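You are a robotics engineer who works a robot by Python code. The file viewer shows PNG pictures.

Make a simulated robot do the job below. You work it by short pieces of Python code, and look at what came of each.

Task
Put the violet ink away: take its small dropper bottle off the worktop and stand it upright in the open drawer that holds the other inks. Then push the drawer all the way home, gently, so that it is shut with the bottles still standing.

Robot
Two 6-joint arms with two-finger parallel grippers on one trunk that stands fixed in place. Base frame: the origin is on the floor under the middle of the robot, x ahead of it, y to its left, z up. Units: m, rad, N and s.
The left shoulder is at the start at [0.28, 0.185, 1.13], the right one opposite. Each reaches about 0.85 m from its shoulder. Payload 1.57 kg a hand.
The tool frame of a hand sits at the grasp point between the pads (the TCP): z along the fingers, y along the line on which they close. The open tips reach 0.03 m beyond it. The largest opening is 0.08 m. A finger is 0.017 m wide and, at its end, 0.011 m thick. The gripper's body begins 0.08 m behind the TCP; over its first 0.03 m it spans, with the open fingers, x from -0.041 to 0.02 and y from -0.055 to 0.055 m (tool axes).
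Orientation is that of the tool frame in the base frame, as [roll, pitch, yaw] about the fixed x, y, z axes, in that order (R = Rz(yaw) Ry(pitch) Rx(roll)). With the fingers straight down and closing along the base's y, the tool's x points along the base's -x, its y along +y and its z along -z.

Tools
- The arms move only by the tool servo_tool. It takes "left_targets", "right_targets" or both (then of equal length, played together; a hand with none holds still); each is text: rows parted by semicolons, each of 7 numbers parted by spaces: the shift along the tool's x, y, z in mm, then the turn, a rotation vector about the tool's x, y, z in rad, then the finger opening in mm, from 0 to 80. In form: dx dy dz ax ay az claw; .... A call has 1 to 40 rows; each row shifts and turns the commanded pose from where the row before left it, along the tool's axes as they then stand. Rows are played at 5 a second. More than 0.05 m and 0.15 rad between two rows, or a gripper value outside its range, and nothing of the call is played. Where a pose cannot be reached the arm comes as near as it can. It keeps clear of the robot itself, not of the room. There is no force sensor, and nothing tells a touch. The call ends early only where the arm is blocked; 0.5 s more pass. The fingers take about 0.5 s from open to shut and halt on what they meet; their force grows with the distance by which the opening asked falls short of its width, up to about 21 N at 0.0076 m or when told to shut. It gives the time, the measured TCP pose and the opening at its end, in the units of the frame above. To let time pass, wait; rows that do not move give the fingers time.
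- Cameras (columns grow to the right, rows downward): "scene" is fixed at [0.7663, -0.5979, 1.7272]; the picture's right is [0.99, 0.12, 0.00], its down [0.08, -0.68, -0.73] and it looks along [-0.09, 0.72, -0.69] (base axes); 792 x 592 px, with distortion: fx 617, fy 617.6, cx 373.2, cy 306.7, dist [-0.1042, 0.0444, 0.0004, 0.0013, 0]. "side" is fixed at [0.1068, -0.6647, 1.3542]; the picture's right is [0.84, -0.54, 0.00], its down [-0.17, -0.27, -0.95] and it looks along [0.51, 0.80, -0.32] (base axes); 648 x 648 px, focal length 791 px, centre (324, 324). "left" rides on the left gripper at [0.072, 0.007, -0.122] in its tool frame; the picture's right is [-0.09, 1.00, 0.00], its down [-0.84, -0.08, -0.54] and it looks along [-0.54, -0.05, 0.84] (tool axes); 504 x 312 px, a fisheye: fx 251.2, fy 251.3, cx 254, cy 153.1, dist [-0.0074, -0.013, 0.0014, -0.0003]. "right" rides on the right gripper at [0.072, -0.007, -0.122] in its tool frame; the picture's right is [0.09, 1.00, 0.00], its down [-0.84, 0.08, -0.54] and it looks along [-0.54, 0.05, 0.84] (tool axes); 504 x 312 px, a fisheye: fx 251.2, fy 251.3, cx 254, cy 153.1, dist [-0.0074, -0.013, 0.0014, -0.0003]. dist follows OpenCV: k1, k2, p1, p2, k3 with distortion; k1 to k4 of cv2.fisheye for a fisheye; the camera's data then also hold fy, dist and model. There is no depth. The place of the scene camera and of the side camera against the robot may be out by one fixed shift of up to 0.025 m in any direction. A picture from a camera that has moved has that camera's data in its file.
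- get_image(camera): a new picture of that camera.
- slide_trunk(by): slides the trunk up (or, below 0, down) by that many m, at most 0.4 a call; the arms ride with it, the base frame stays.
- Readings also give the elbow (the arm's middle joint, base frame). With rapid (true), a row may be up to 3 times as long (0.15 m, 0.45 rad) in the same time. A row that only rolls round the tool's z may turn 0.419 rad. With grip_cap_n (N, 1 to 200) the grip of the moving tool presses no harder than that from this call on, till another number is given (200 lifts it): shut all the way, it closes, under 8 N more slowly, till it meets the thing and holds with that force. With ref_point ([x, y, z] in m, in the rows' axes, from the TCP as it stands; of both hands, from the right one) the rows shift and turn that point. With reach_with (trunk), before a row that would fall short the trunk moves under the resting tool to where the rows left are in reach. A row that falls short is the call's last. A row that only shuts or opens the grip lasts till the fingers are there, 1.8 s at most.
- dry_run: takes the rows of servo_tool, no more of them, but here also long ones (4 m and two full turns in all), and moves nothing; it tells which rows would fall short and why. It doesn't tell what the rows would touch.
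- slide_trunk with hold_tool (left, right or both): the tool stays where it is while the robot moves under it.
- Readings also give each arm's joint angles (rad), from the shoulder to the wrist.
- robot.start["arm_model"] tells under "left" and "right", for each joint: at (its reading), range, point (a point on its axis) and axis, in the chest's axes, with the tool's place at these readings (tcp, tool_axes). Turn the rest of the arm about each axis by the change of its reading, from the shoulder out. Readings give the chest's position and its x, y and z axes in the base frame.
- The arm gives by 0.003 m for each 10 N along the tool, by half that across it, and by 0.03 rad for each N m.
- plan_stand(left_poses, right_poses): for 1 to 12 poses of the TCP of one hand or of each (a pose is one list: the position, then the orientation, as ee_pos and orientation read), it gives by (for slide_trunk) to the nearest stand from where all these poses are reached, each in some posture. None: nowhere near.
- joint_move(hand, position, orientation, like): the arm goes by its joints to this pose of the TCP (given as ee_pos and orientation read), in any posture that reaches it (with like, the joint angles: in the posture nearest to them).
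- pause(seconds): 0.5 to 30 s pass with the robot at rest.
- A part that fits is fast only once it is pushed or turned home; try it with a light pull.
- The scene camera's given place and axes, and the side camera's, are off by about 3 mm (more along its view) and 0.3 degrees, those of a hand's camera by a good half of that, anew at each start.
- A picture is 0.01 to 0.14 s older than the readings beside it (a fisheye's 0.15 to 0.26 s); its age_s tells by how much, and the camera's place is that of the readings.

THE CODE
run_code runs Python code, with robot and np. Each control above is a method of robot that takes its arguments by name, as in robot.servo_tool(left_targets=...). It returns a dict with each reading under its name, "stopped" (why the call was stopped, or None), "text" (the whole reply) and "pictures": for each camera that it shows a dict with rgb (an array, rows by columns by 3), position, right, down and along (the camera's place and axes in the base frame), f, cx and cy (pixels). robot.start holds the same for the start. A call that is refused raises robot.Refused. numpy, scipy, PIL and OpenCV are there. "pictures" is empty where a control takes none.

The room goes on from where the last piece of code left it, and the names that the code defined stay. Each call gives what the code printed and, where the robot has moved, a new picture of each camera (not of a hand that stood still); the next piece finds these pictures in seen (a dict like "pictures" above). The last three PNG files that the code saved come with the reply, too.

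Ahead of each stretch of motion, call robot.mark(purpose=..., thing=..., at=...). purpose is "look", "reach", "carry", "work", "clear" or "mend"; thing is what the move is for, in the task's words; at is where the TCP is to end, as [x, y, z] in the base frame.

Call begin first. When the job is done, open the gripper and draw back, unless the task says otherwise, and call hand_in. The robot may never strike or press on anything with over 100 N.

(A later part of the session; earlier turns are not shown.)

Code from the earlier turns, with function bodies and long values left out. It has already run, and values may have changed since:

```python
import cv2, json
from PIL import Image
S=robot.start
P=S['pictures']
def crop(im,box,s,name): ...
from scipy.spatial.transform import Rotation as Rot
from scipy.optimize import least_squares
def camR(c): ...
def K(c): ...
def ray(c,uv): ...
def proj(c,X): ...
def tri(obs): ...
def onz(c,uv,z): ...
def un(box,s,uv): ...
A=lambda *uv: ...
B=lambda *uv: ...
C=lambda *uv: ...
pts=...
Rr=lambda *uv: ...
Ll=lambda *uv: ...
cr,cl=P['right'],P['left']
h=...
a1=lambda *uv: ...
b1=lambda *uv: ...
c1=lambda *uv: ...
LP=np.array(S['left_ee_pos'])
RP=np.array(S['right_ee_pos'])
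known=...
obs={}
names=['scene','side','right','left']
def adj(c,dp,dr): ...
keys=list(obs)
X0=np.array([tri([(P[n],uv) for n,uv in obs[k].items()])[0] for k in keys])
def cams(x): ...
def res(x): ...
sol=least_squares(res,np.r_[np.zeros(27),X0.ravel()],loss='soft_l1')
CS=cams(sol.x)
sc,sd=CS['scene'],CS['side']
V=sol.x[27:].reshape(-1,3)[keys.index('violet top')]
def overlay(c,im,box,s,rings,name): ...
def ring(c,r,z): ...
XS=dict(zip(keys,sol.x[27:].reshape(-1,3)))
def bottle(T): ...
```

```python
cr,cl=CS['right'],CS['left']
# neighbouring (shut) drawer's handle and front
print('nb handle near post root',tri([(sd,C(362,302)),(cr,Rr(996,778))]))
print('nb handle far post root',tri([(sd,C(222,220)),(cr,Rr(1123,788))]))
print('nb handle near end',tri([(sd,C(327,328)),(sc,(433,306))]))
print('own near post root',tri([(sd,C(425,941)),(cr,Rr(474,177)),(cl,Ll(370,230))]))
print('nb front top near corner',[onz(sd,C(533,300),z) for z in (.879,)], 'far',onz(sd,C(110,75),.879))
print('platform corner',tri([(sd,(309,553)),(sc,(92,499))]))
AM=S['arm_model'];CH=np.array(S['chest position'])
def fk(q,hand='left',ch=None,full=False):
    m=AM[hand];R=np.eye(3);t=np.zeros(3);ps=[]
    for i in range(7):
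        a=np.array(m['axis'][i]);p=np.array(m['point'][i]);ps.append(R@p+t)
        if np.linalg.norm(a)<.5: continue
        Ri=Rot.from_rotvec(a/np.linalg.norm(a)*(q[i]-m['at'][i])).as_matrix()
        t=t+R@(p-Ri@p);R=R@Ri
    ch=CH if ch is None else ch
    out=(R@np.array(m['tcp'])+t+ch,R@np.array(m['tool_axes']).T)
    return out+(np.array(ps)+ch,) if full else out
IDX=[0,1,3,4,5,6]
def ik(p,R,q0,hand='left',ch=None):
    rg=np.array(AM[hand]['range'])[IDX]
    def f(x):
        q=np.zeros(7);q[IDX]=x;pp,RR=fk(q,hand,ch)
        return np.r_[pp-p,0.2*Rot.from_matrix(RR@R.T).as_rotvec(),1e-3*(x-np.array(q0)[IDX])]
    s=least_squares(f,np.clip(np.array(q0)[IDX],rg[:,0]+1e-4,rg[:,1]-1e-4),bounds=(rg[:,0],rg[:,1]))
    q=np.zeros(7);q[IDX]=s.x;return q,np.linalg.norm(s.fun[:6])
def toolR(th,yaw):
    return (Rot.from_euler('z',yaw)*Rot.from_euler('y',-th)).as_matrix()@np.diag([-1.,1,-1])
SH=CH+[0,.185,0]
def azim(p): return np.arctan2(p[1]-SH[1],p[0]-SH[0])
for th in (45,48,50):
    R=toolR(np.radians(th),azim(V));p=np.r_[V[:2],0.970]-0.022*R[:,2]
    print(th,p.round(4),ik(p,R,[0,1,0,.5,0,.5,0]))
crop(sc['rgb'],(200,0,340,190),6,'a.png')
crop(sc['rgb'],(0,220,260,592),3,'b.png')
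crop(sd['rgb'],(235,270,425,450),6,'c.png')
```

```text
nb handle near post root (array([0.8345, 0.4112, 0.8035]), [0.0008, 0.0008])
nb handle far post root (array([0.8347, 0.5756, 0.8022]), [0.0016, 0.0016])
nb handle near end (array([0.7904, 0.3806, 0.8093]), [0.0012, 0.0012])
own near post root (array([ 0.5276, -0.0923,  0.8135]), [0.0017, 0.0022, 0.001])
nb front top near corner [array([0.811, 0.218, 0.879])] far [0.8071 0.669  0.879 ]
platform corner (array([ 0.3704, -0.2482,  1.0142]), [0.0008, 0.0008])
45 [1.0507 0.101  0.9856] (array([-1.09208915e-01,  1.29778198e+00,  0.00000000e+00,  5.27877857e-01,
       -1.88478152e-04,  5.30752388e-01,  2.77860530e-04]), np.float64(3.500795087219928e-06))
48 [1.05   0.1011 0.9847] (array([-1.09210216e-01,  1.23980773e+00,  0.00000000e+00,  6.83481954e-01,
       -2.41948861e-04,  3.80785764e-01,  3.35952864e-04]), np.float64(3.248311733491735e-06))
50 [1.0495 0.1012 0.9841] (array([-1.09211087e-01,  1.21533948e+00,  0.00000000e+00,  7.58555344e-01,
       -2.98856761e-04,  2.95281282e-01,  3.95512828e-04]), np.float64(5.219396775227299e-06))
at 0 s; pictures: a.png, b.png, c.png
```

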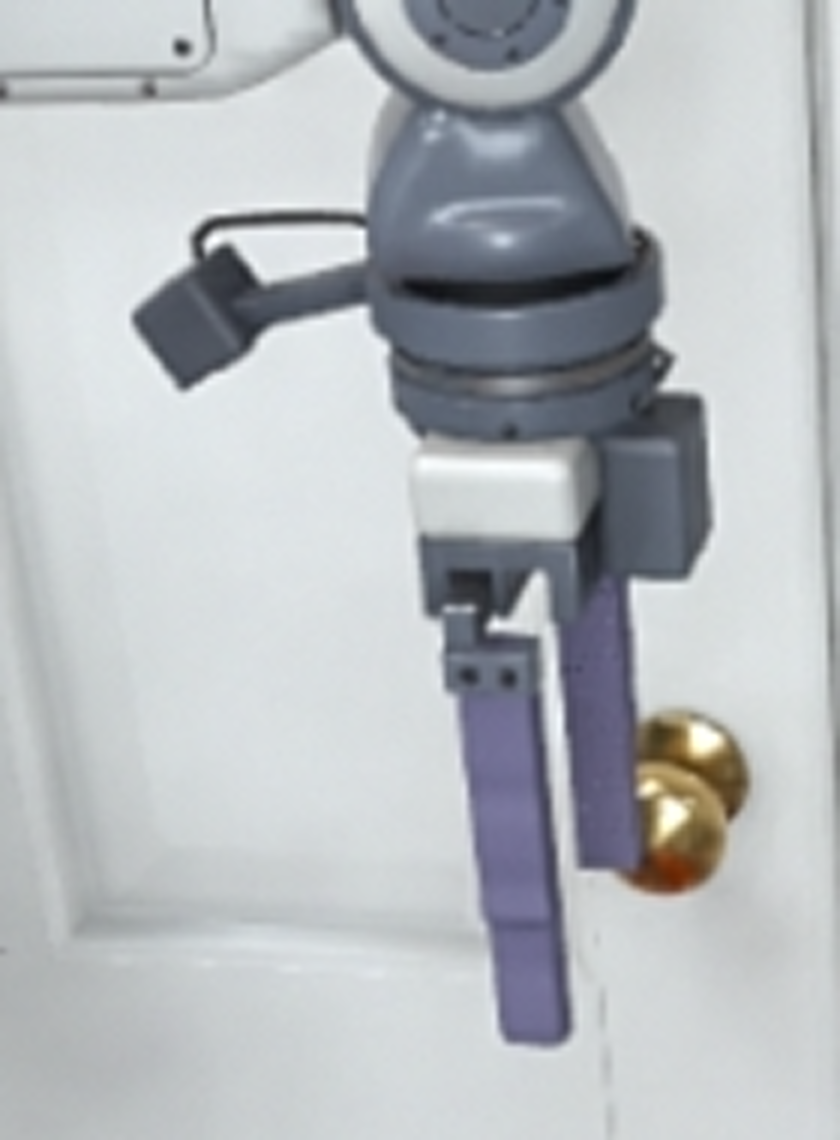

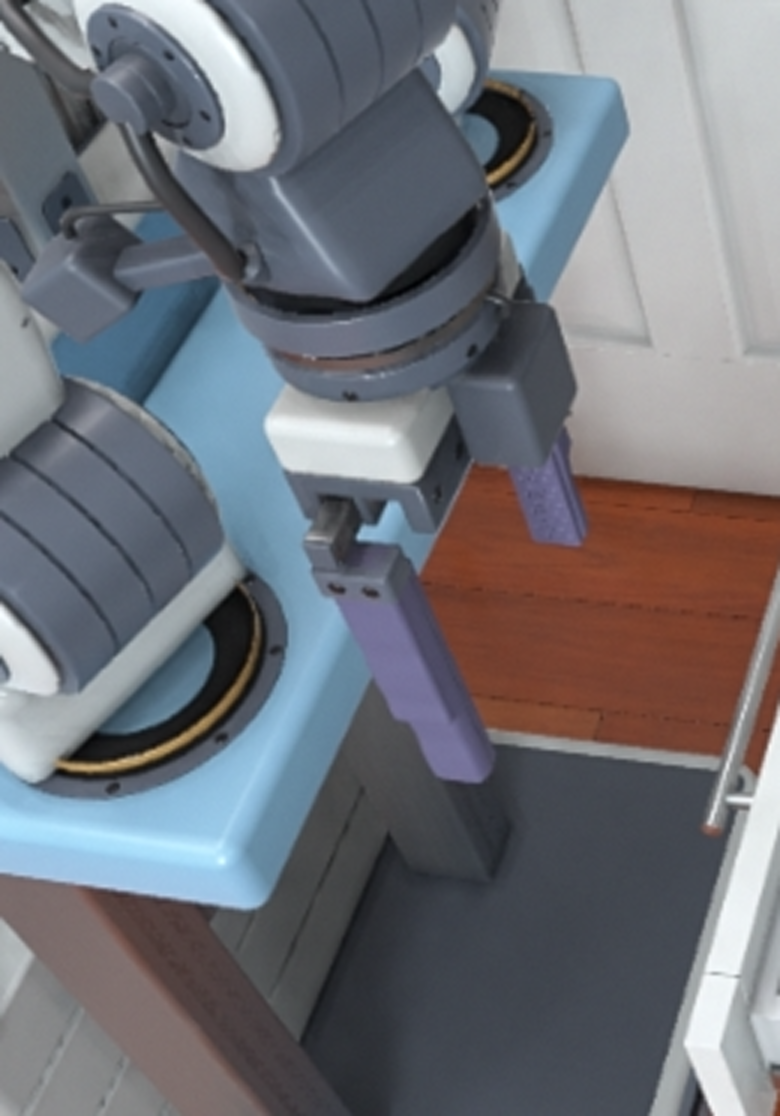

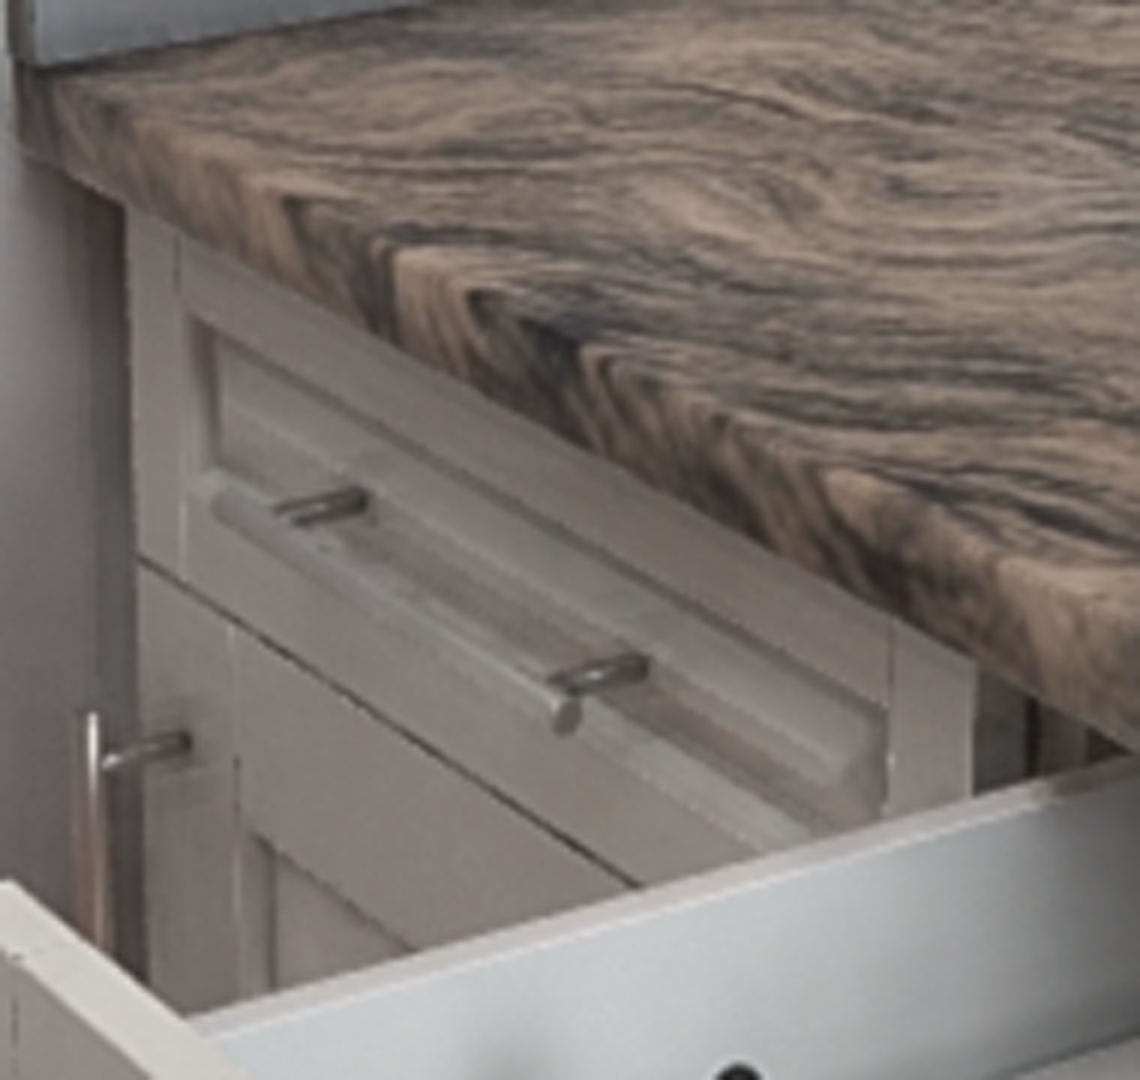

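```python
def pose(p,thd,roll=0.):
    p=np.array(p,float)
    return p,toolR(np.radians(thd),azim(p))@Rot.from_euler('z',roll).as_matrix()
def rows(cur,poses,grips):
    p,R=cur;out=[]
    if np.isscalar(grips): grips=[grips]*len(poses)
    for (p2,R2),g in zip(poses,grips):
        d=R.T@(p2-p)*1000;a=Rot.from_matrix(R.T@R2).as_rotvec()
        out.append(np.r_[d,a,g]);p,R=p2,R2
    out=np.array(out)
    print('rows',len(out),'max step',np.linalg.norm(out[:,:3],axis=1).max().round(1),np.linalg.norm(out[:,3:6],axis=1).max().round(3))
    return '; '.join('%.3f %.3f %.3f %.5f %.5f %.5f %.1f'%tuple(r) for r in out)
def ease(n): 
    t=np.arange(1,n+1)/n;return .5-.5*np.cos(np.pi*t)
def bez(ctrl,s):
    c=np.array(ctrl,float)
    while len(c)>1: c=c[:-1]*(1-s)+c[1:]*s
    return c[0]
def meas(r,h='left'): return np.array(r[h+'_ee_pos']),Rot.from_euler('xyz',r[h+'_orientation']).as_matrix()
def joints(poses,q):
    for p,R in poses:
        q,e=ik(p,R,q);print(p.round(3),q[IDX].round(2),round(e,4))
    return q
cmd=meas(S)
TH=46
Rg=toolR(np.radians(TH),azim(V))
G=np.r_[V[:2],0.972]-0.018*Rg[:,2]
PRE=G-0.055*Rg[:,2]
r0=Rot.from_matrix(pose(cmd[0],0)[1].T@cmd[1]).as_rotvec()[2]
ctrl=[np.r_[cmd[0],0,r0],np.r_[0.72,0.19,1.235,18,r0/2],np.r_[PRE-0.13*Rg[:,2],TH-4,0],np.r_[PRE,TH,0]]
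ss=ease(19)
reach=[pose(v[:3],v[3],v[4]) for v in (bez(ctrl,s) for s in ss)]
q=joints(reach,S['left_joint angles'])
reach_txt=rows(cmd,reach,[80-25*min(1,(i+1)/4) for i in range(19)])
print(robot.dry_run(left_targets=reach_txt)['text'])
# rest of the job, coarse
PL=np.array([0.752,0.018,0.972-0.1417]);Rp=toolR(np.radians(TH),azim(PL));PT=PL-0.018*Rp[:,2]
rest=[pose(PRE,TH),pose(G,TH),pose(G+[-.02,0,.05],TH),pose([0.76,0.03,1.03],TH),pose(PT,TH),pose(PT+[-.03,.01,.1],TH-5),pose([0.55,0,0.96],15),pose([0.465,-.01,0.93],0),pose([0.462,-.01,0.825],0),pose([0.6,-.01,0.825],15),pose([0.77,-.01,0.822],30)]
joints(rest,q)
print(robot.dry_run(left_targets=rows(cmd,rest,55))['text'])
```

```text
[0.557 0.252 1.26 ] [ 0.23 -0.13  1.74 -0.    1.53 -0.24] 0.0
[0.568 0.248 1.258] [ 0.21 -0.12  1.73 -0.    1.5  -0.23] 0.0
[0.584 0.242 1.255] [ 0.18 -0.09  1.72 -0.    1.46 -0.22] 0.0
[0.608 0.233 1.249] [ 0.14 -0.06  1.71 -0.    1.39 -0.2 ] 0.0
[0.636 0.222 1.241] [ 0.1  -0.02  1.69 -0.    1.31 -0.18] 0.0
[0.671 0.209 1.23 ] [ 0.06  0.04  1.68 -0.    1.2  -0.16] 0.0
[0.709 0.196 1.215] [ 0.02  0.11  1.66 -0.    1.08 -0.14] 0.0
[0.749 0.181 1.197] [-0.01  0.19  1.64 -0.    0.94 -0.11] 0.0
[0.791 0.166 1.177] [-0.04  0.28  1.61 -0.    0.8  -0.09] 0.0
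[0.832 0.153 1.155] [-0.06  0.38  1.56 -0.    0.67 -0.06] 0.0
[0.87  0.14  1.132] [-0.08  0.49  1.5  -0.    0.55 -0.04] 0.0
[0.905 0.13  1.109] [-0.09  0.59  1.43 -0.    0.46 -0.03] 0.0
[0.936 0.121 1.087] [-0.1   0.7   1.35 -0.    0.39 -0.02] 0.0
[0.961 0.115 1.068] [-0.1   0.79  1.26 -0.    0.35 -0.01] 0.0
[0.981 0.11  1.052] [-0.11  0.87  1.18 -0.    0.33 -0.  ] 0.0
[0.996 0.108 1.039] [-0.11  0.93  1.1  -0.    0.32 -0.  ] 0.0
[1.006 0.106 1.03 ] [-0.11  0.98  1.04 -0.    0.32  0.  ] 0.0
[1.012 0.105 1.025] [-0.11  1.01  1.   -0.    0.33  0.  ] 0.0
[1.014 0.105 1.023] [-0.11  1.02  0.99 -0.    0.33  0.  ] 0.0
rows 19 max step 48.6 0.08
every row is in reach
[1.014 0.105 1.023] [-0.11  1.02  0.99 -0.    0.33  0.  ] 0.0
[1.053 0.101 0.985] [-0.11  1.3   0.53 -0.    0.5   0.  ] 0.0
[1.033 0.101 1.035] [-0.11  1.1   0.79 -0.    0.45  0.  ] 0.0
[0.76 0.03 1.03] [-0.31  0.41  2.19  0.   -0.26  0.  ] 0.0
[0.74  0.022 0.843] [-0.34  0.95  2.18 -0.   -0.79  0.  ] 0.0
[0.71  0.032 0.943] [-0.34  0.57  2.34 -0.   -0.48  0.  ] 0.0
[0.55 0.   0.96] [-0.6   0.29  2.47  0.    0.12 -0.  ] 0.0
[ 0.465 -0.01   0.93 ] [-0.81  0.37  2.48  0.    0.3  -0.  ] 0.0
[ 0.462 -0.01   0.825] [-0.82  0.76  2.45 -0.   -0.07  0.  ] 0.0
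[ 0.6   -0.01   0.825] [-0.55  0.81  2.27 -0.   -0.19  0.  ] 0.0
[ 0.77  -0.01   0.822] [-0.38  0.98  1.85 -0.   -0.21  0.  ] 0.0
rows 11 max step 538.7 0.81
left hand would fall short: row 4, 5, 6, 7, 8, 9, 10 (row 4: the arm can't take that pose from this posture; short by 0.141 m and 0.105 rad; another posture of the arm reaches the last pose; with reach_with the robot looks for a place from which the rows are in reach)
at 0 s; pictures: scene, side
```

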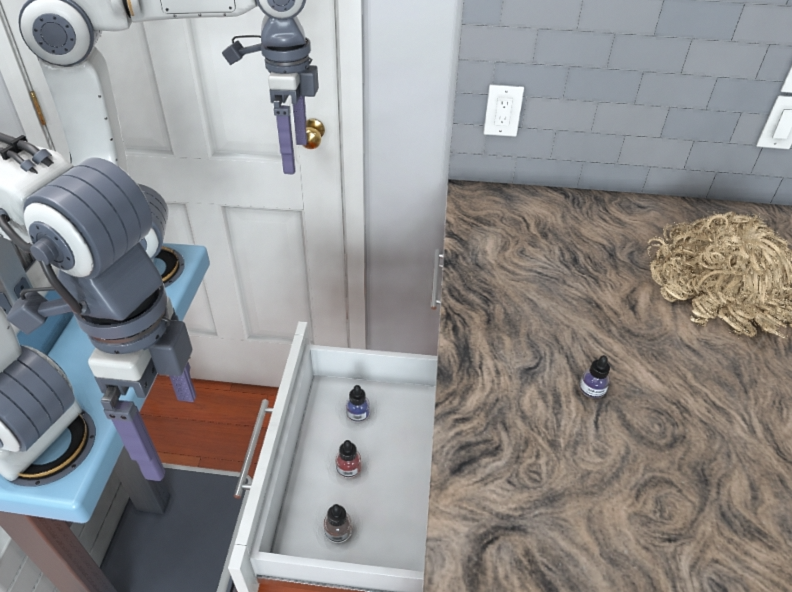

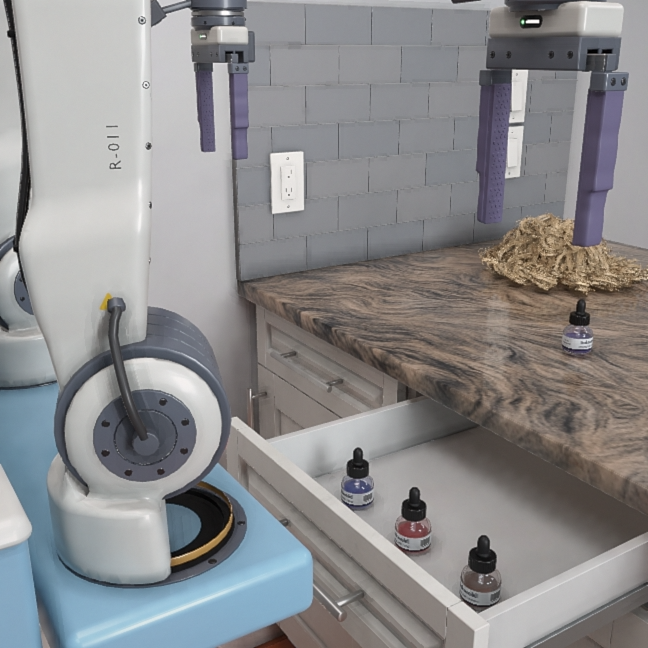

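```python
def lin(a,b,n): 
    a,b=np.array(a,float),np.array(b,float);return [a+(b-a)*(i+1)/n for i in range(n)]
t1=[pose(PRE,TH),pose(G,TH),pose(G+[-.02,0,.05],TH)]+[pose(p,TH) for p in lin(G+[-.02,0,.05],[PT[0],PT[1],1.02],12)]+[pose(p,TH) for p in lin([PT[0],PT[1],1.02],PT,4)]
joints(t1,q)
print(robot.dry_run(left_targets=rows(cmd,t1,55))['text'])
t2=t1+[pose(v[:3],v[3]) for v in lin(np.r_[PT,TH],np.r_[PT+[-.03,.01,.1],TH-5],2)+lin(np.r_[PT+[-.03,.01,.1],TH-5],[0.47,-.01,.93,0],8)+lin([0.47,-.01,.93,0],[0.465,-.01,.825,0],4)+lin([0.465,-.01,.825,0],[0.77,-.01,.825,30],7)]
joints(t2[19:],ik(*t1[-1],[-.3,.9,0,2.1,0,-.8,0])[0])
print(robot.dry_run(left_targets=rows(cmd,t2,55))['text'])
```

```text
[1.014 0.105 1.023] [-0.11  1.02  0.99 -0.    0.33  0.  ] 0.0
[1.053 0.101 0.985] [-0.11  1.3   0.53 -0.    0.5   0.  ] 0.0
[1.033 0.101 1.035] [-0.11  1.1   0.79 -0.    0.45  0.  ] 0.0
[1.009 0.094 1.033] [-0.12  0.99  1.02 -0.    0.33  0.  ] 0.0
[0.984 0.088 1.032] [-0.14  0.91  1.19 -0.    0.24  0.  ] 0.0
[0.96  0.081 1.031] [-0.15  0.83  1.34 -0.    0.16  0.  ] 0.0
[0.935 0.075 1.03 ] [-0.17  0.77  1.48 -0.    0.09  0.  ] 0.0
[0.911 0.068 1.028] [-0.18  0.71  1.6  -0.    0.03  0.  ] 0.0
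[0.887 0.062 1.027] [-0.2   0.66  1.71  0.   -0.03 -0.  ] 0.0
[0.862 0.055 1.026] [-0.22  0.61  1.82  0.   -0.09 -0.  ] 0.0
[0.838 0.048 1.025] [-0.24  0.56  1.91  0.   -0.14 -0.  ] 0.0
[0.813 0.042 1.024] [-0.26  0.52  2.01  0.   -0.19 -0.  ] 0.0
[0.789 0.035 1.022] [-0.29  0.48  2.1   0.   -0.23  0.  ] 0.0
[0.764 0.029 1.021] [-0.31  0.44  2.18  0.   -0.28  0.  ] 0.0
[0.74  0.022 1.02 ] [-0.34  0.4   2.26 -0.   -0.32  0.  ] 0.0
[0.74  0.022 0.976] [-0.34  0.53  2.27 -0.   -0.46  0.  ] 0.0
[0.74  0.022 0.931] [-0.34  0.67  2.26 -0.   -0.59  0.  ] 0.0
[0.74  0.022 0.887] [-0.34  0.81  2.23 -0.   -0.7   0.  ] 0.0
[0.74  0.022 0.843] [-0.34  0.95  2.18 -0.   -0.79  0.  ] 0.0
rows 19 max step 538.7 0.81
every row is in reach
[0.725 0.027 0.893] [-0.34  0.76  2.28 -0.   -0.66  0.  ] 0.0
[0.71  0.032 0.943] [-0.34  0.57  2.34 -0.   -0.48  0.  ] 0.0
[0.68  0.027 0.941] [-0.38  0.52  2.38 -0.   -0.38  0.  ] 0.0
[0.65  0.022 0.94 ] [-0.42  0.47  2.41 -0.   -0.28  0.  ] 0.0
[0.62  0.016 0.938] [-0.46  0.44  2.44 -0.   -0.18  0.  ] 0.0
[0.59  0.011 0.936] [-0.51  0.41  2.45 -0.   -0.08  0.  ] 0.0
[0.56  0.006 0.935] [-0.57  0.38  2.47  0.    0.02 -0.  ] 0.0
[0.53  0.001 0.933] [-0.64  0.37  2.47  0.    0.12 -0.  ] 0.0
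[ 0.5   -0.005  0.932] [-0.71  0.37  2.47  0.    0.21 -0.  ] 0.0
[ 0.47 -0.01  0.93] [-0.8   0.37  2.47  0.    0.3  -0.  ] 0.0
[ 0.469 -0.01   0.904] [-0.8   0.47  2.47  0.    0.2  -0.  ] 0.0
[ 0.468 -0.01   0.878] [-0.8   0.56  2.47  0.    0.11 -0.  ] 0.0
[ 0.466 -0.01   0.851] [-0.81  0.66  2.46  0.    0.02 -0.  ] 0.0
[ 0.465 -0.01   0.825] [-0.81  0.76  2.44 -0.   -0.06  0.  ] 0.0
[ 0.509 -0.01   0.825] [-0.71  0.77  2.39 -0.   -0.09  0.  ] 0.0
[ 0.552 -0.01   0.825] [-0.62  0.78  2.33 -0.   -0.12  0.  ] 0.0
[ 0.596 -0.01   0.825] [-0.55  0.8   2.25 -0.   -0.14  0.  ] 0.0
[ 0.639 -0.01   0.825] [-0.5   0.83  2.17 -0.   -0.16  0.  ] 0.0
[ 0.683 -0.01   0.825] [-0.45  0.87  2.07 -0.   -0.18  0.  ] 0.0
[ 0.726 -0.01   0.825] [-0.41  0.92  1.97 -0.   -0.19  0.  ] 0.0
[ 0.77  -0.01   0.825] [-0.38  0.97  1.85 -0.   -0.21  0.  ] 0.0
rows 40 max step 538.7 0.81
every row is in reach
at 0 s; pictures: scene, side
```

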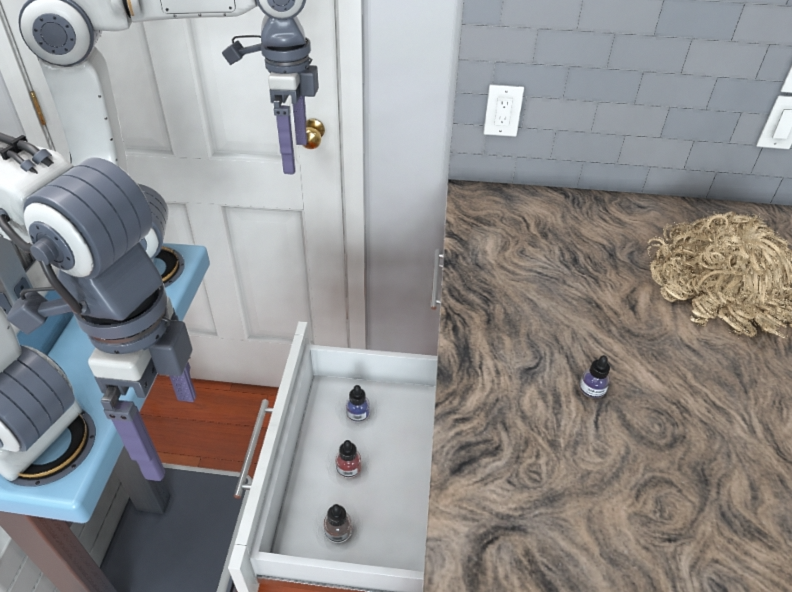

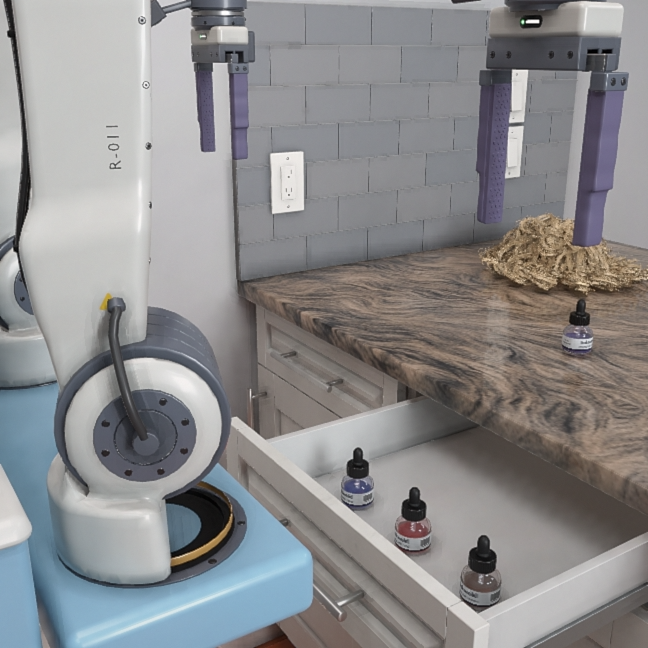

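```python
robot.mark(purpose="reach",thing="violet ink bottle",at=G.round(4).tolist())
r=robot.servo_tool(left_targets=reach_txt)
cmd=reach[-1]
print(r['text']);m=meas(r)
print('err',(m[0]-cmd[0]).round(4),Rot.from_matrix(m[1]@cmd[1].T).as_rotvec().round(4))
```

```text
time: 4.2
left_ee_pos: [1.0141, 0.1065, 1.0215]
left_orientation: [-3.141, 0.802, 3.029]
left_grip_width: 0.0551
left_joint angles: [-0.105, 1.018, 0.0, 1.0, 0.017, 0.321, -0.023]
left_elbow: [0.5747, 0.1529, 1.272]
right_ee_pos: [0.5437, -0.275, 1.2602]
right_orientation: [3.142, 0.0, 3.141]
right_grip_width: 0.0799
right_joint angles: [0.328, -0.15, 0.0, 1.758, 0.0, 1.534, -0.328]
right_elbow: [0.264, -0.1802, 1.4592]
left joints allow a turn about the tool's z of: [2.967, -2.967]
trunk travel left (down, up): [-0.725, 0.265]
chest position: [0.2794, 0.0006, 1.1292]
chest axes: [[1.0, 0.0, -0.0001], [0.0, 1.0, 0.0], [0.0001, 0.0, 1.0]]
err [ 0.0001  0.0014 -0.0012] [-0.0003  0.0009 -0.0038]
at 4 s; pictures: scene, left, side
```

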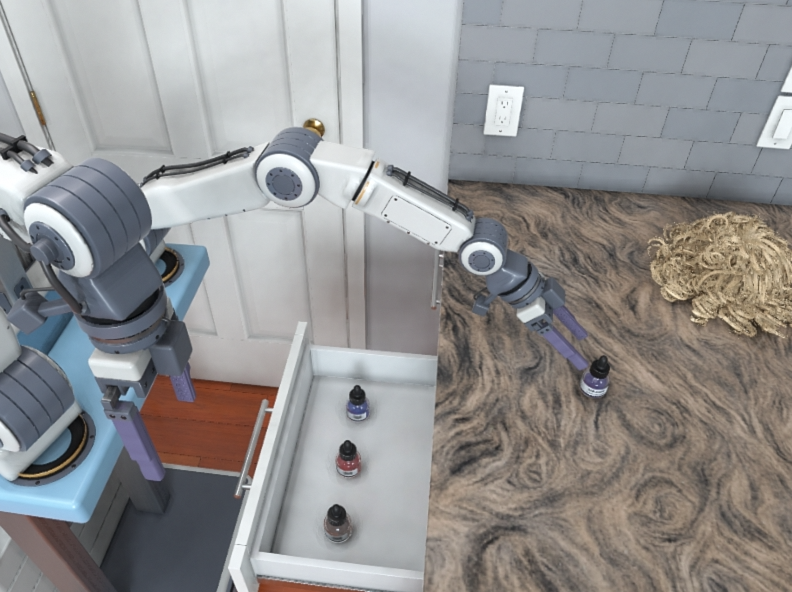

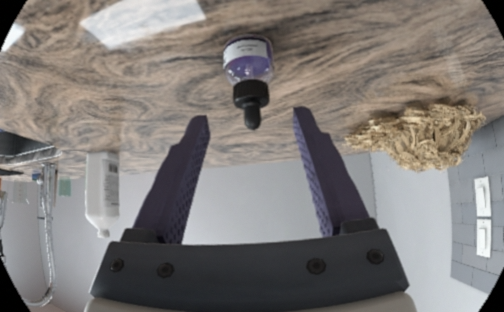

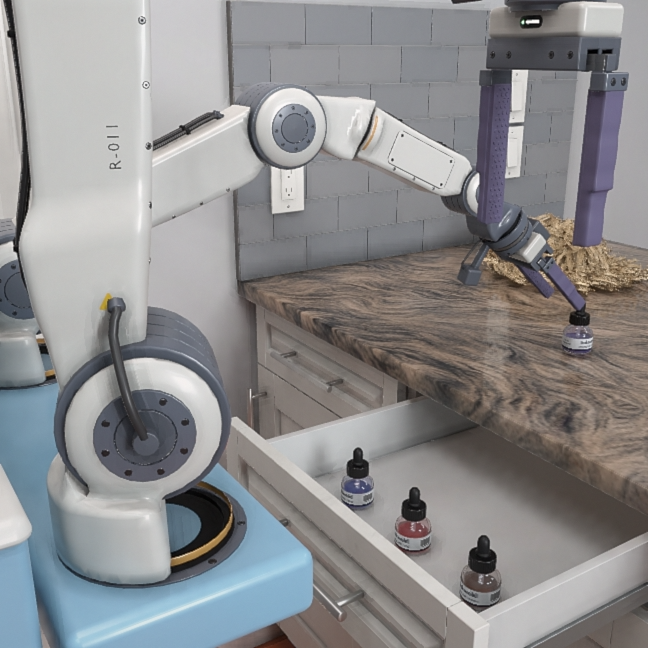

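```python
def fingers(m,w):
    p,R=m;out=[]
    for s in (-1,1):
        y=s*w/2
        out.append(p+np.array([[-.0085,y,-.02],[-.0085,y,.03],[.0085,y,.03],[.0085,y,-.02]])@R.T)
        out.append(p+np.array([[-.0085,y,.03],[-.0085,y+s*.011,.03],[.0085,y+s*.011,.03],[.0085,y,.03]])@R.T)
    return out
def bottle(T):
    z=T[2]
    return [ring(T,.0225,z-.078),ring(T,.0225,z-.048),ring(T,.015,z-.033),ring(T,.015,z-.020),(T+[0,0,.004])[None]]
mod=bottle(V)+fingers(m,.055)
overlay(seen['left'],seen['left']['rgb'],(180,20,330,150),8,mod,'a.png')
overlay(sc,seen['scene']['rgb'],(530,300,630,410),10,mod,'b.png')
overlay(sd,seen['side']['rgb'],(515,260,615,365),10,mod,'c.png')
```

```text
at 4 s; pictures: a.png, b.png, c.png
```

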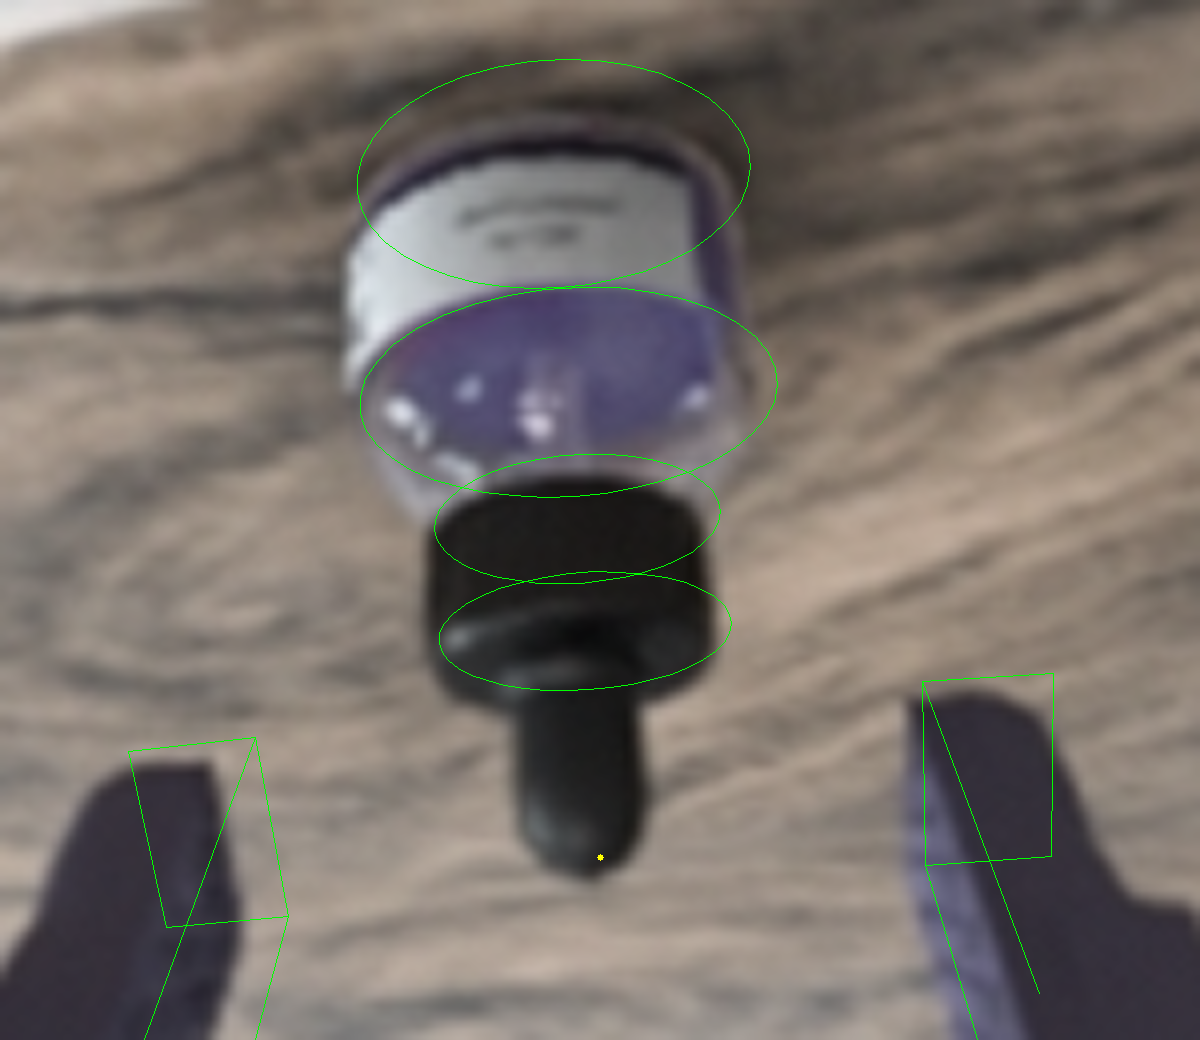

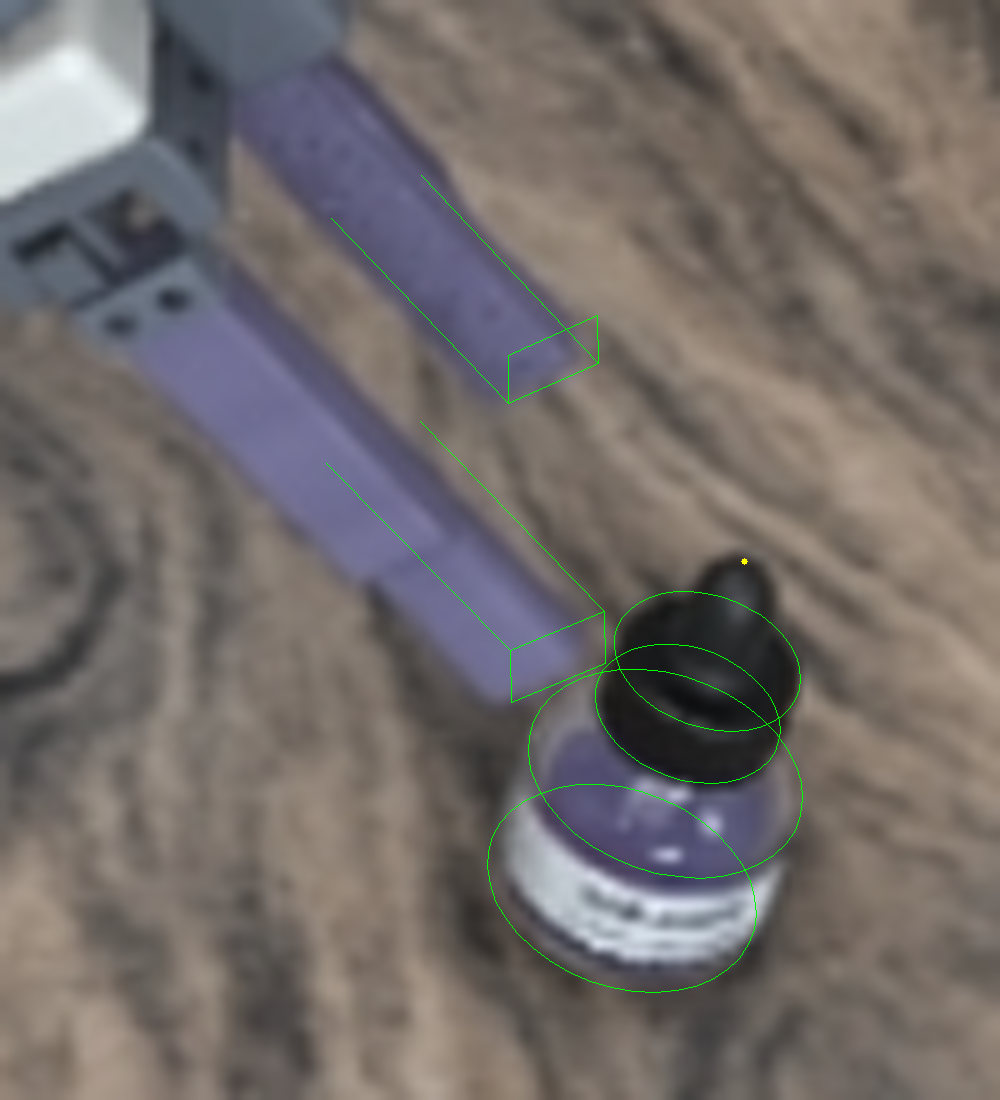

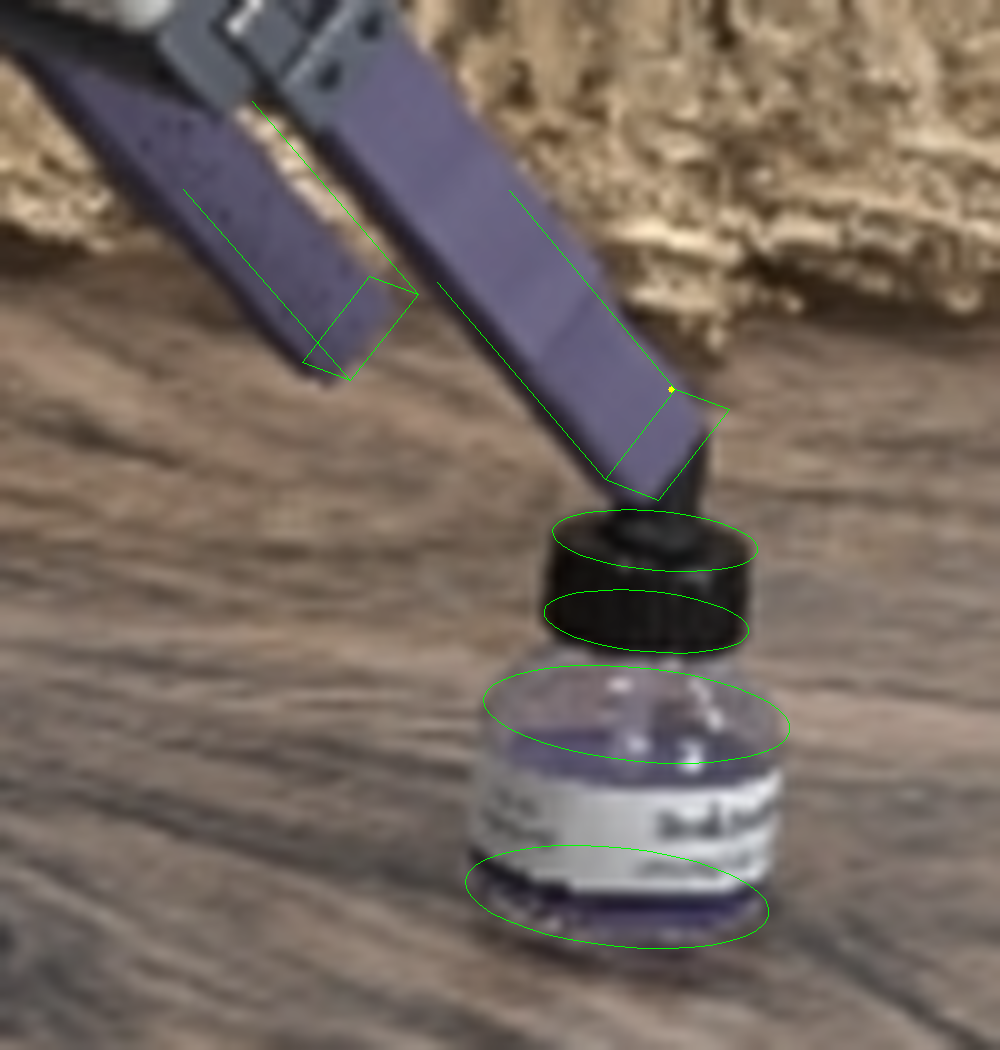

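```python
G2=G+[0.0025,-0.0002,0.001]
robot.mark(purpose="reach",thing="violet ink bottle",at=G2.round(4).tolist())
ps=[pose(PRE+(G2-PRE)*s,TH) for s in ease(5)]
ps+= [ps[-1],ps[-1]]
r=robot.servo_tool(left_targets=rows(cmd,ps,[55]*6+[0]),grip_cap_n=16)
cmd=ps[-1]
print(r['text']);m=meas(r);mG=m
print('err',(m[0]-cmd[0]).round(4),Rot.from_matrix(m[1]@cmd[1].T).as_rotvec().round(4))
I={k:robot.get_image(camera=k)['pictures'][k] for k in ('left','scene','side')};IG=I
crop(I['left']['rgb'],(180,30,330,190),6,'a.png')
crop(I['scene']['rgb'],(540,310,640,410),8,'b.png')
crop(I['side']['rgb'],(525,270,615,365),9,'c.png')
```

```text
rows 7 max step 17.4 0.0
time: 7.4
left_ee_pos: [1.0554, 0.1009, 0.9853]
left_orientation: [-3.141, 0.802, 3.029]
left_grip_width: 0.0293
left_joint angles: [-0.106, 1.323, 0.0, 0.485, 0.009, 0.531, -0.014]
left_elbow: [0.6032, 0.1506, 1.1764]
right_ee_pos: [0.5436, -0.275, 1.2602]
right_orientation: [3.142, 0.0, 3.141]
right_grip_width: 0.0799
right_joint angles: [0.328, -0.15, 0.0, 1.758, 0.0, 1.534, -0.328]
right_elbow: [0.2683, -0.1823, 1.4564]
left joints allow a turn about the tool's z of: [2.967, -2.967]
trunk travel left (down, up): [-0.725, 0.265]
chest position: [0.2794, 0.0006, 1.1292]
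chest axes: [[1.0, 0.0, -0.0001], [0.0, 1.0, 0.0], [0.0001, 0.0, 1.0]]
err [-0.0004  0.0004 -0.0002] [-0.0003  0.0009 -0.0039]
at 7 s; pictures: scene, left, side, a.png, b.png, c.png
```

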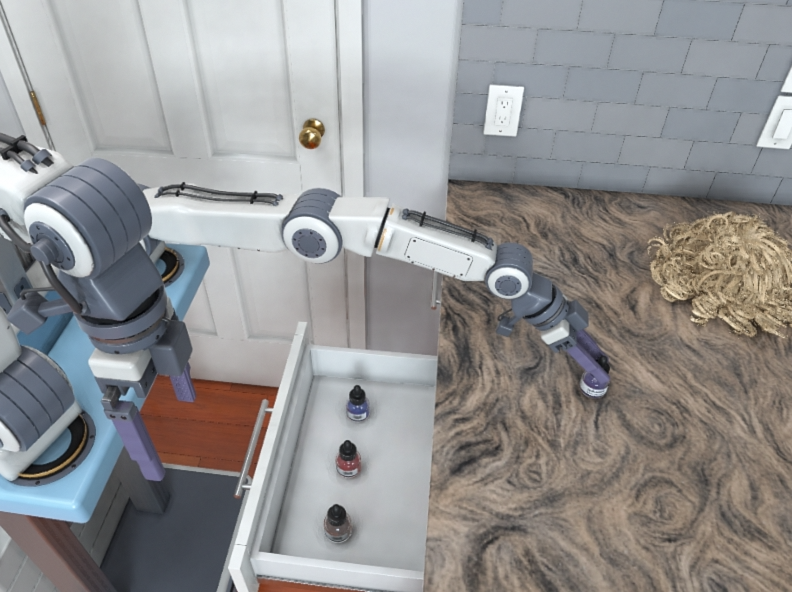

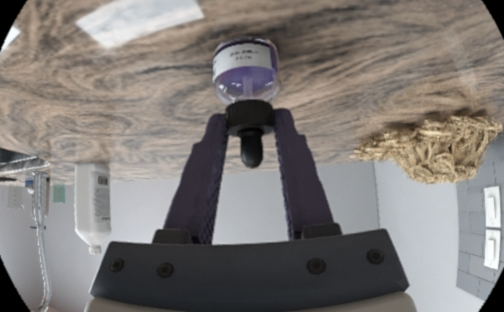

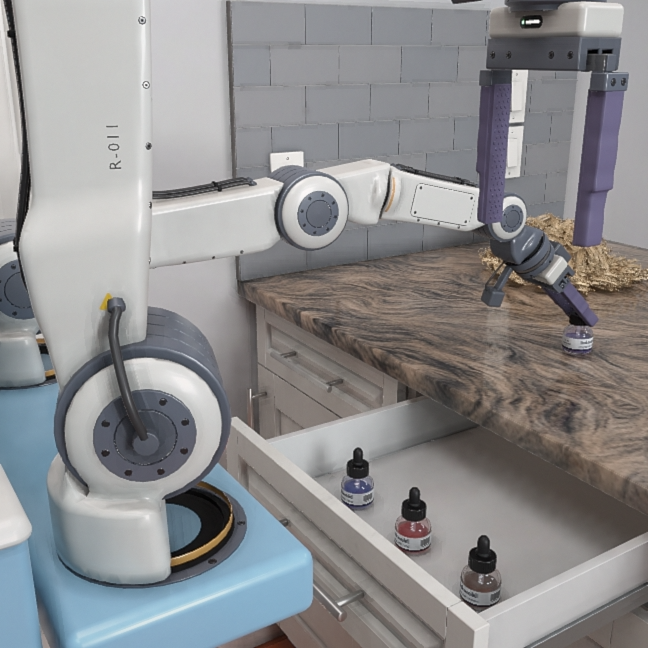

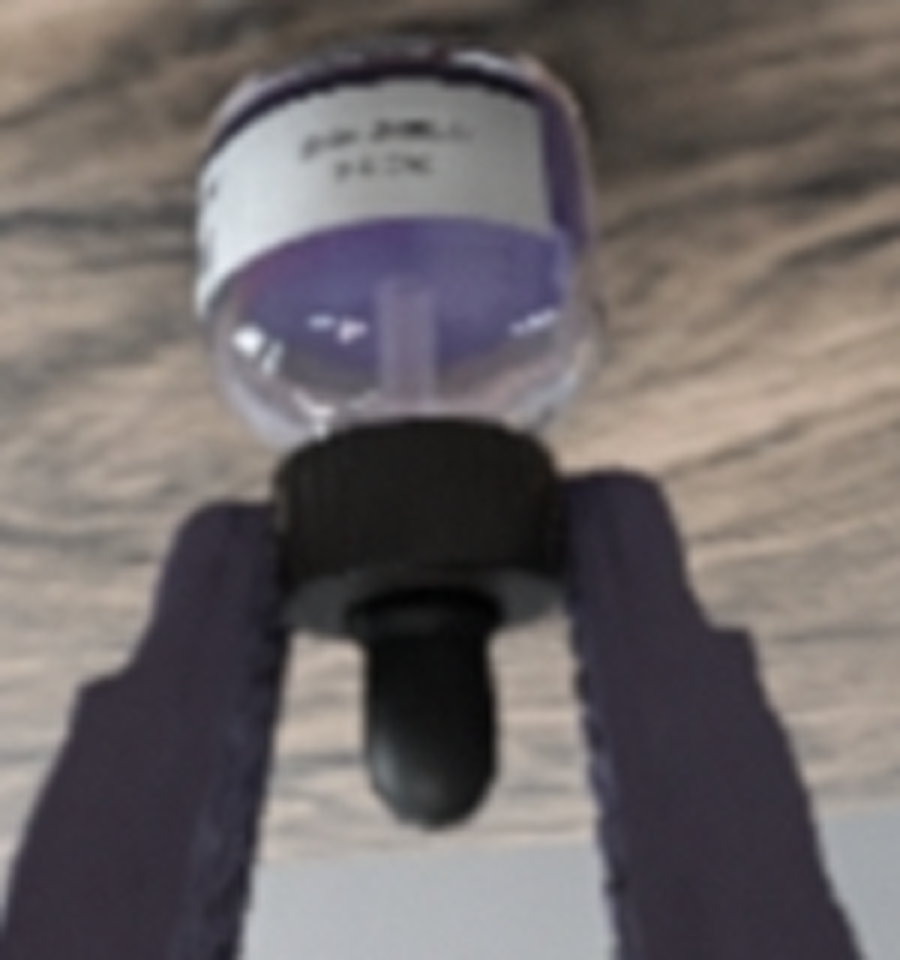

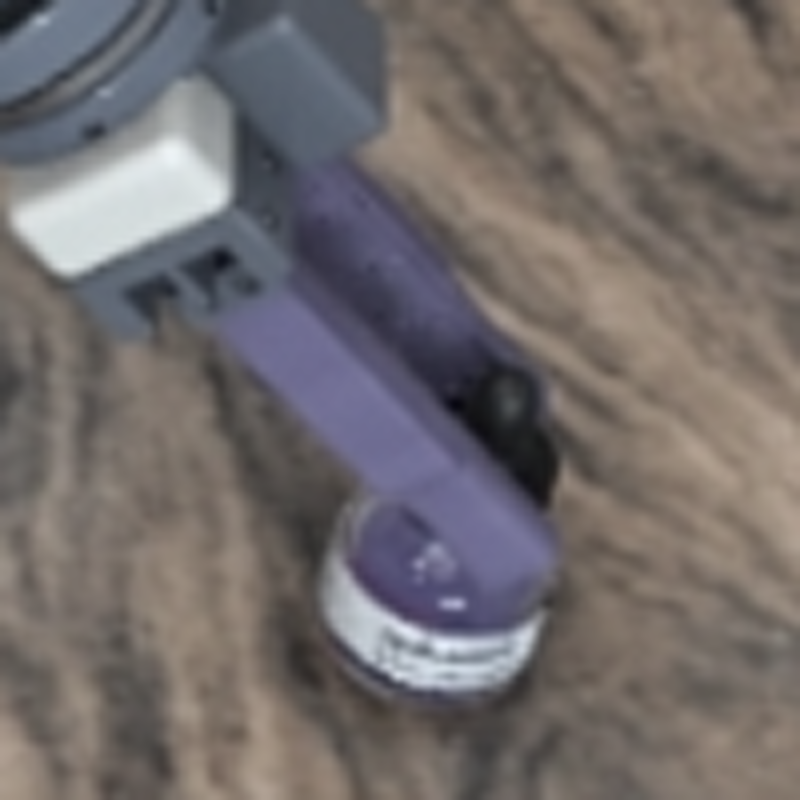

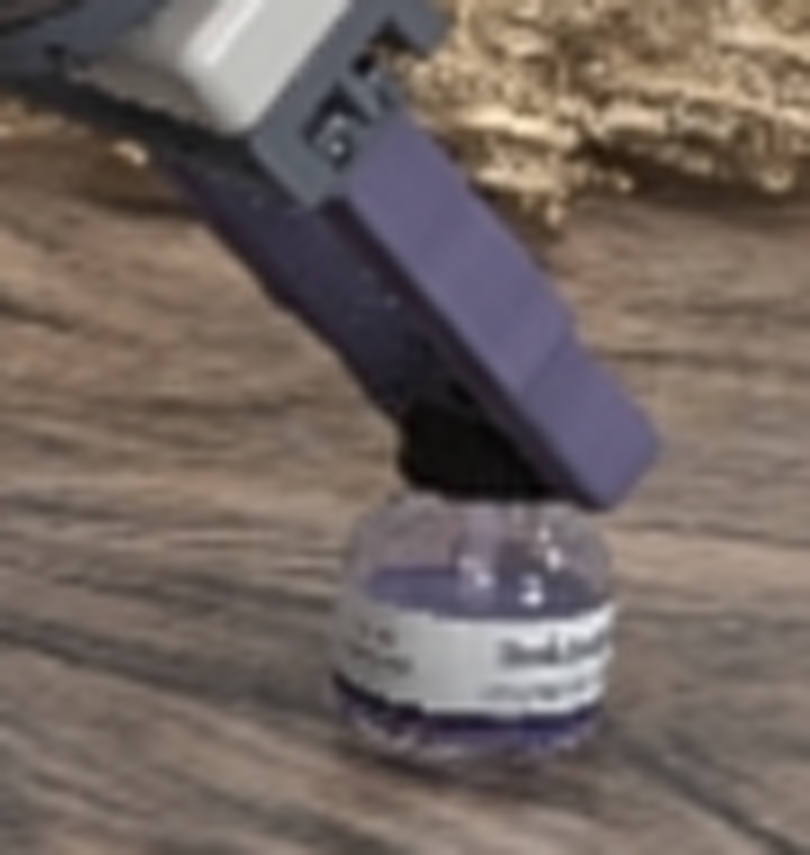

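```python
from scipy.interpolate import CubicSpline
def resample(ptsl,n,prof=None,wr=0.0):
    ptsl=np.array(ptsl);d=np.r_[0,np.cumsum(np.sqrt((np.diff(ptsl[:,:3],axis=0)**2).sum(1)+(wr*np.diff(ptsl[:,-1]))**2))]
    s=(ease(n) if prof is None else prof)*d[-1]
    return np.array([np.interp(s,d,ptsl[:,k]) for k in range(ptsl.shape[1])]).T
DZ=V[2]-np.mean([XS[k][2] for k in ('blue top','red top','brown top')]);print('drop',DZ)
PLxy=np.array([0.755,0.017]);u=np.r_[np.cos(azim(PLxy)),np.sin(azim(PLxy))]
PT=np.r_[PLxy-0.012*u,G2[2]-DZ]
HOV=PT+[0,0,0.015]
tt=np.linspace(0,1,60)
mid=np.r_[(G2[:2]*.6+PT[:2]*.4),1.045]
d=np.r_[PT[:2]-G2[:2],0];d/=np.linalg.norm(d)
path=[bez([G2,G2+[0,0,.05],mid-d*0.10,mid],s) for s in tt]+[bez([mid,np.r_[PT[:2],1.045],np.r_[PT[:2],1.045],np.r_[PT[:2],1.0],HOV],s) for s in tt[1:]]
W=resample(path,24)
carry=[pose(p,TH) for p in W]
joints(carry,r['left_joint angles'])
print('bottle far edge x / bottom z',[(round(p[0]+.012+.0225,3),round(p[2]-.0715,3)) for p in W[10:18]])
carry_txt=rows(cmd,carry,0)
print(robot.dry_run(left_targets=carry_txt)['text'])
```

```text
drop 0.14160338480851176
[1.056 0.101 0.988] [-0.11  1.32  0.47 -0.    0.54  0.  ] 0.0
[1.056 0.1   0.994] [-0.11  1.31  0.48 -0.    0.55  0.  ] 0.0
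[1.054 0.1   1.005] [-0.11  1.28  0.5  -0.    0.55  0.  ] 0.0
[1.048 0.099 1.019] [-0.11  1.22  0.59 -0.    0.53  0.  ] 0.0
[1.035 0.095 1.031] [-0.12  1.12  0.76 -0.    0.46  0.  ] 0.0
[1.015 0.09  1.039] [-0.13  1.01  0.95 -0.    0.38  0.  ] 0.0
[0.991 0.084 1.043] [-0.14  0.91  1.14 -0.    0.29  0.  ] 0.0
[0.964 0.077 1.045] [-0.16  0.83  1.31 -0.    0.21  0.  ] 0.0
[0.935 0.07  1.045] [-0.18  0.74  1.47 -0.    0.13  0.  ] 0.0
[0.904 0.062 1.045] [-0.2   0.67  1.62 -0.    0.05  0.  ] 0.0
[0.872 0.054 1.045] [-0.22  0.59  1.76  0.   -0.02 -0.  ] 0.0
[0.839 0.045 1.044] [-0.25  0.53  1.89  0.   -0.08 -0.  ] 0.0
[0.807 0.037 1.043] [-0.27  0.47  2.02  0.   -0.14 -0.  ] 0.0
[0.775 0.029 1.037] [-0.31  0.42  2.13  0.   -0.21  0.  ] 0.0
[0.752 0.023 1.017] [-0.33  0.43  2.22  0.   -0.31  0.  ] 0.0
[0.746 0.022 0.987] [-0.34  0.5   2.25 -0.   -0.41  0.  ] 0.0
[0.744 0.021 0.96 ] [-0.34  0.59  2.26 -0.   -0.5   0.  ] 0.0
[0.744 0.021 0.934] [-0.34  0.66  2.25 -0.   -0.57  0.  ] 0.0
[0.744 0.021 0.912] [-0.34  0.73  2.24 -0.   -0.63  0.  ] 0.0
[0.744 0.021 0.893] [-0.34  0.79  2.22 -0.   -0.68  0.  ] 0.0
[0.744 0.021 0.878] [-0.34  0.84  2.21 -0.   -0.71  0.  ] 0.0
[0.744 0.021 0.868] [-0.34  0.88  2.2  -0.   -0.73  0.  ] 0.0
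[0.744 0.021 0.861] [-0.34  0.9   2.19 -0.   -0.75  0.  ] 0.0
[0.744 0.021 0.859] [-0.34  0.9   2.19 -0.   -0.75  0.  ] 0.0
bottle far edge x / bottom z [(np.float64(0.906), np.float64(0.973)), (np.float64(0.874), np.float64(0.973)), (np.float64(0.841), np.float64(0.971)), (np.float64(0.81), np.float64(0.965)), (np.float64(0.787), np.float64(0.945)), (np.float64(0.78), np.float64(0.916)), (np.float64(0.779), np.float64(0.888)), (np.float64(0.778), np.float64(0.863))]
rows 24 max step 33.6 0.031
every row is in reach
at 7 s; pictures: scene, side
```

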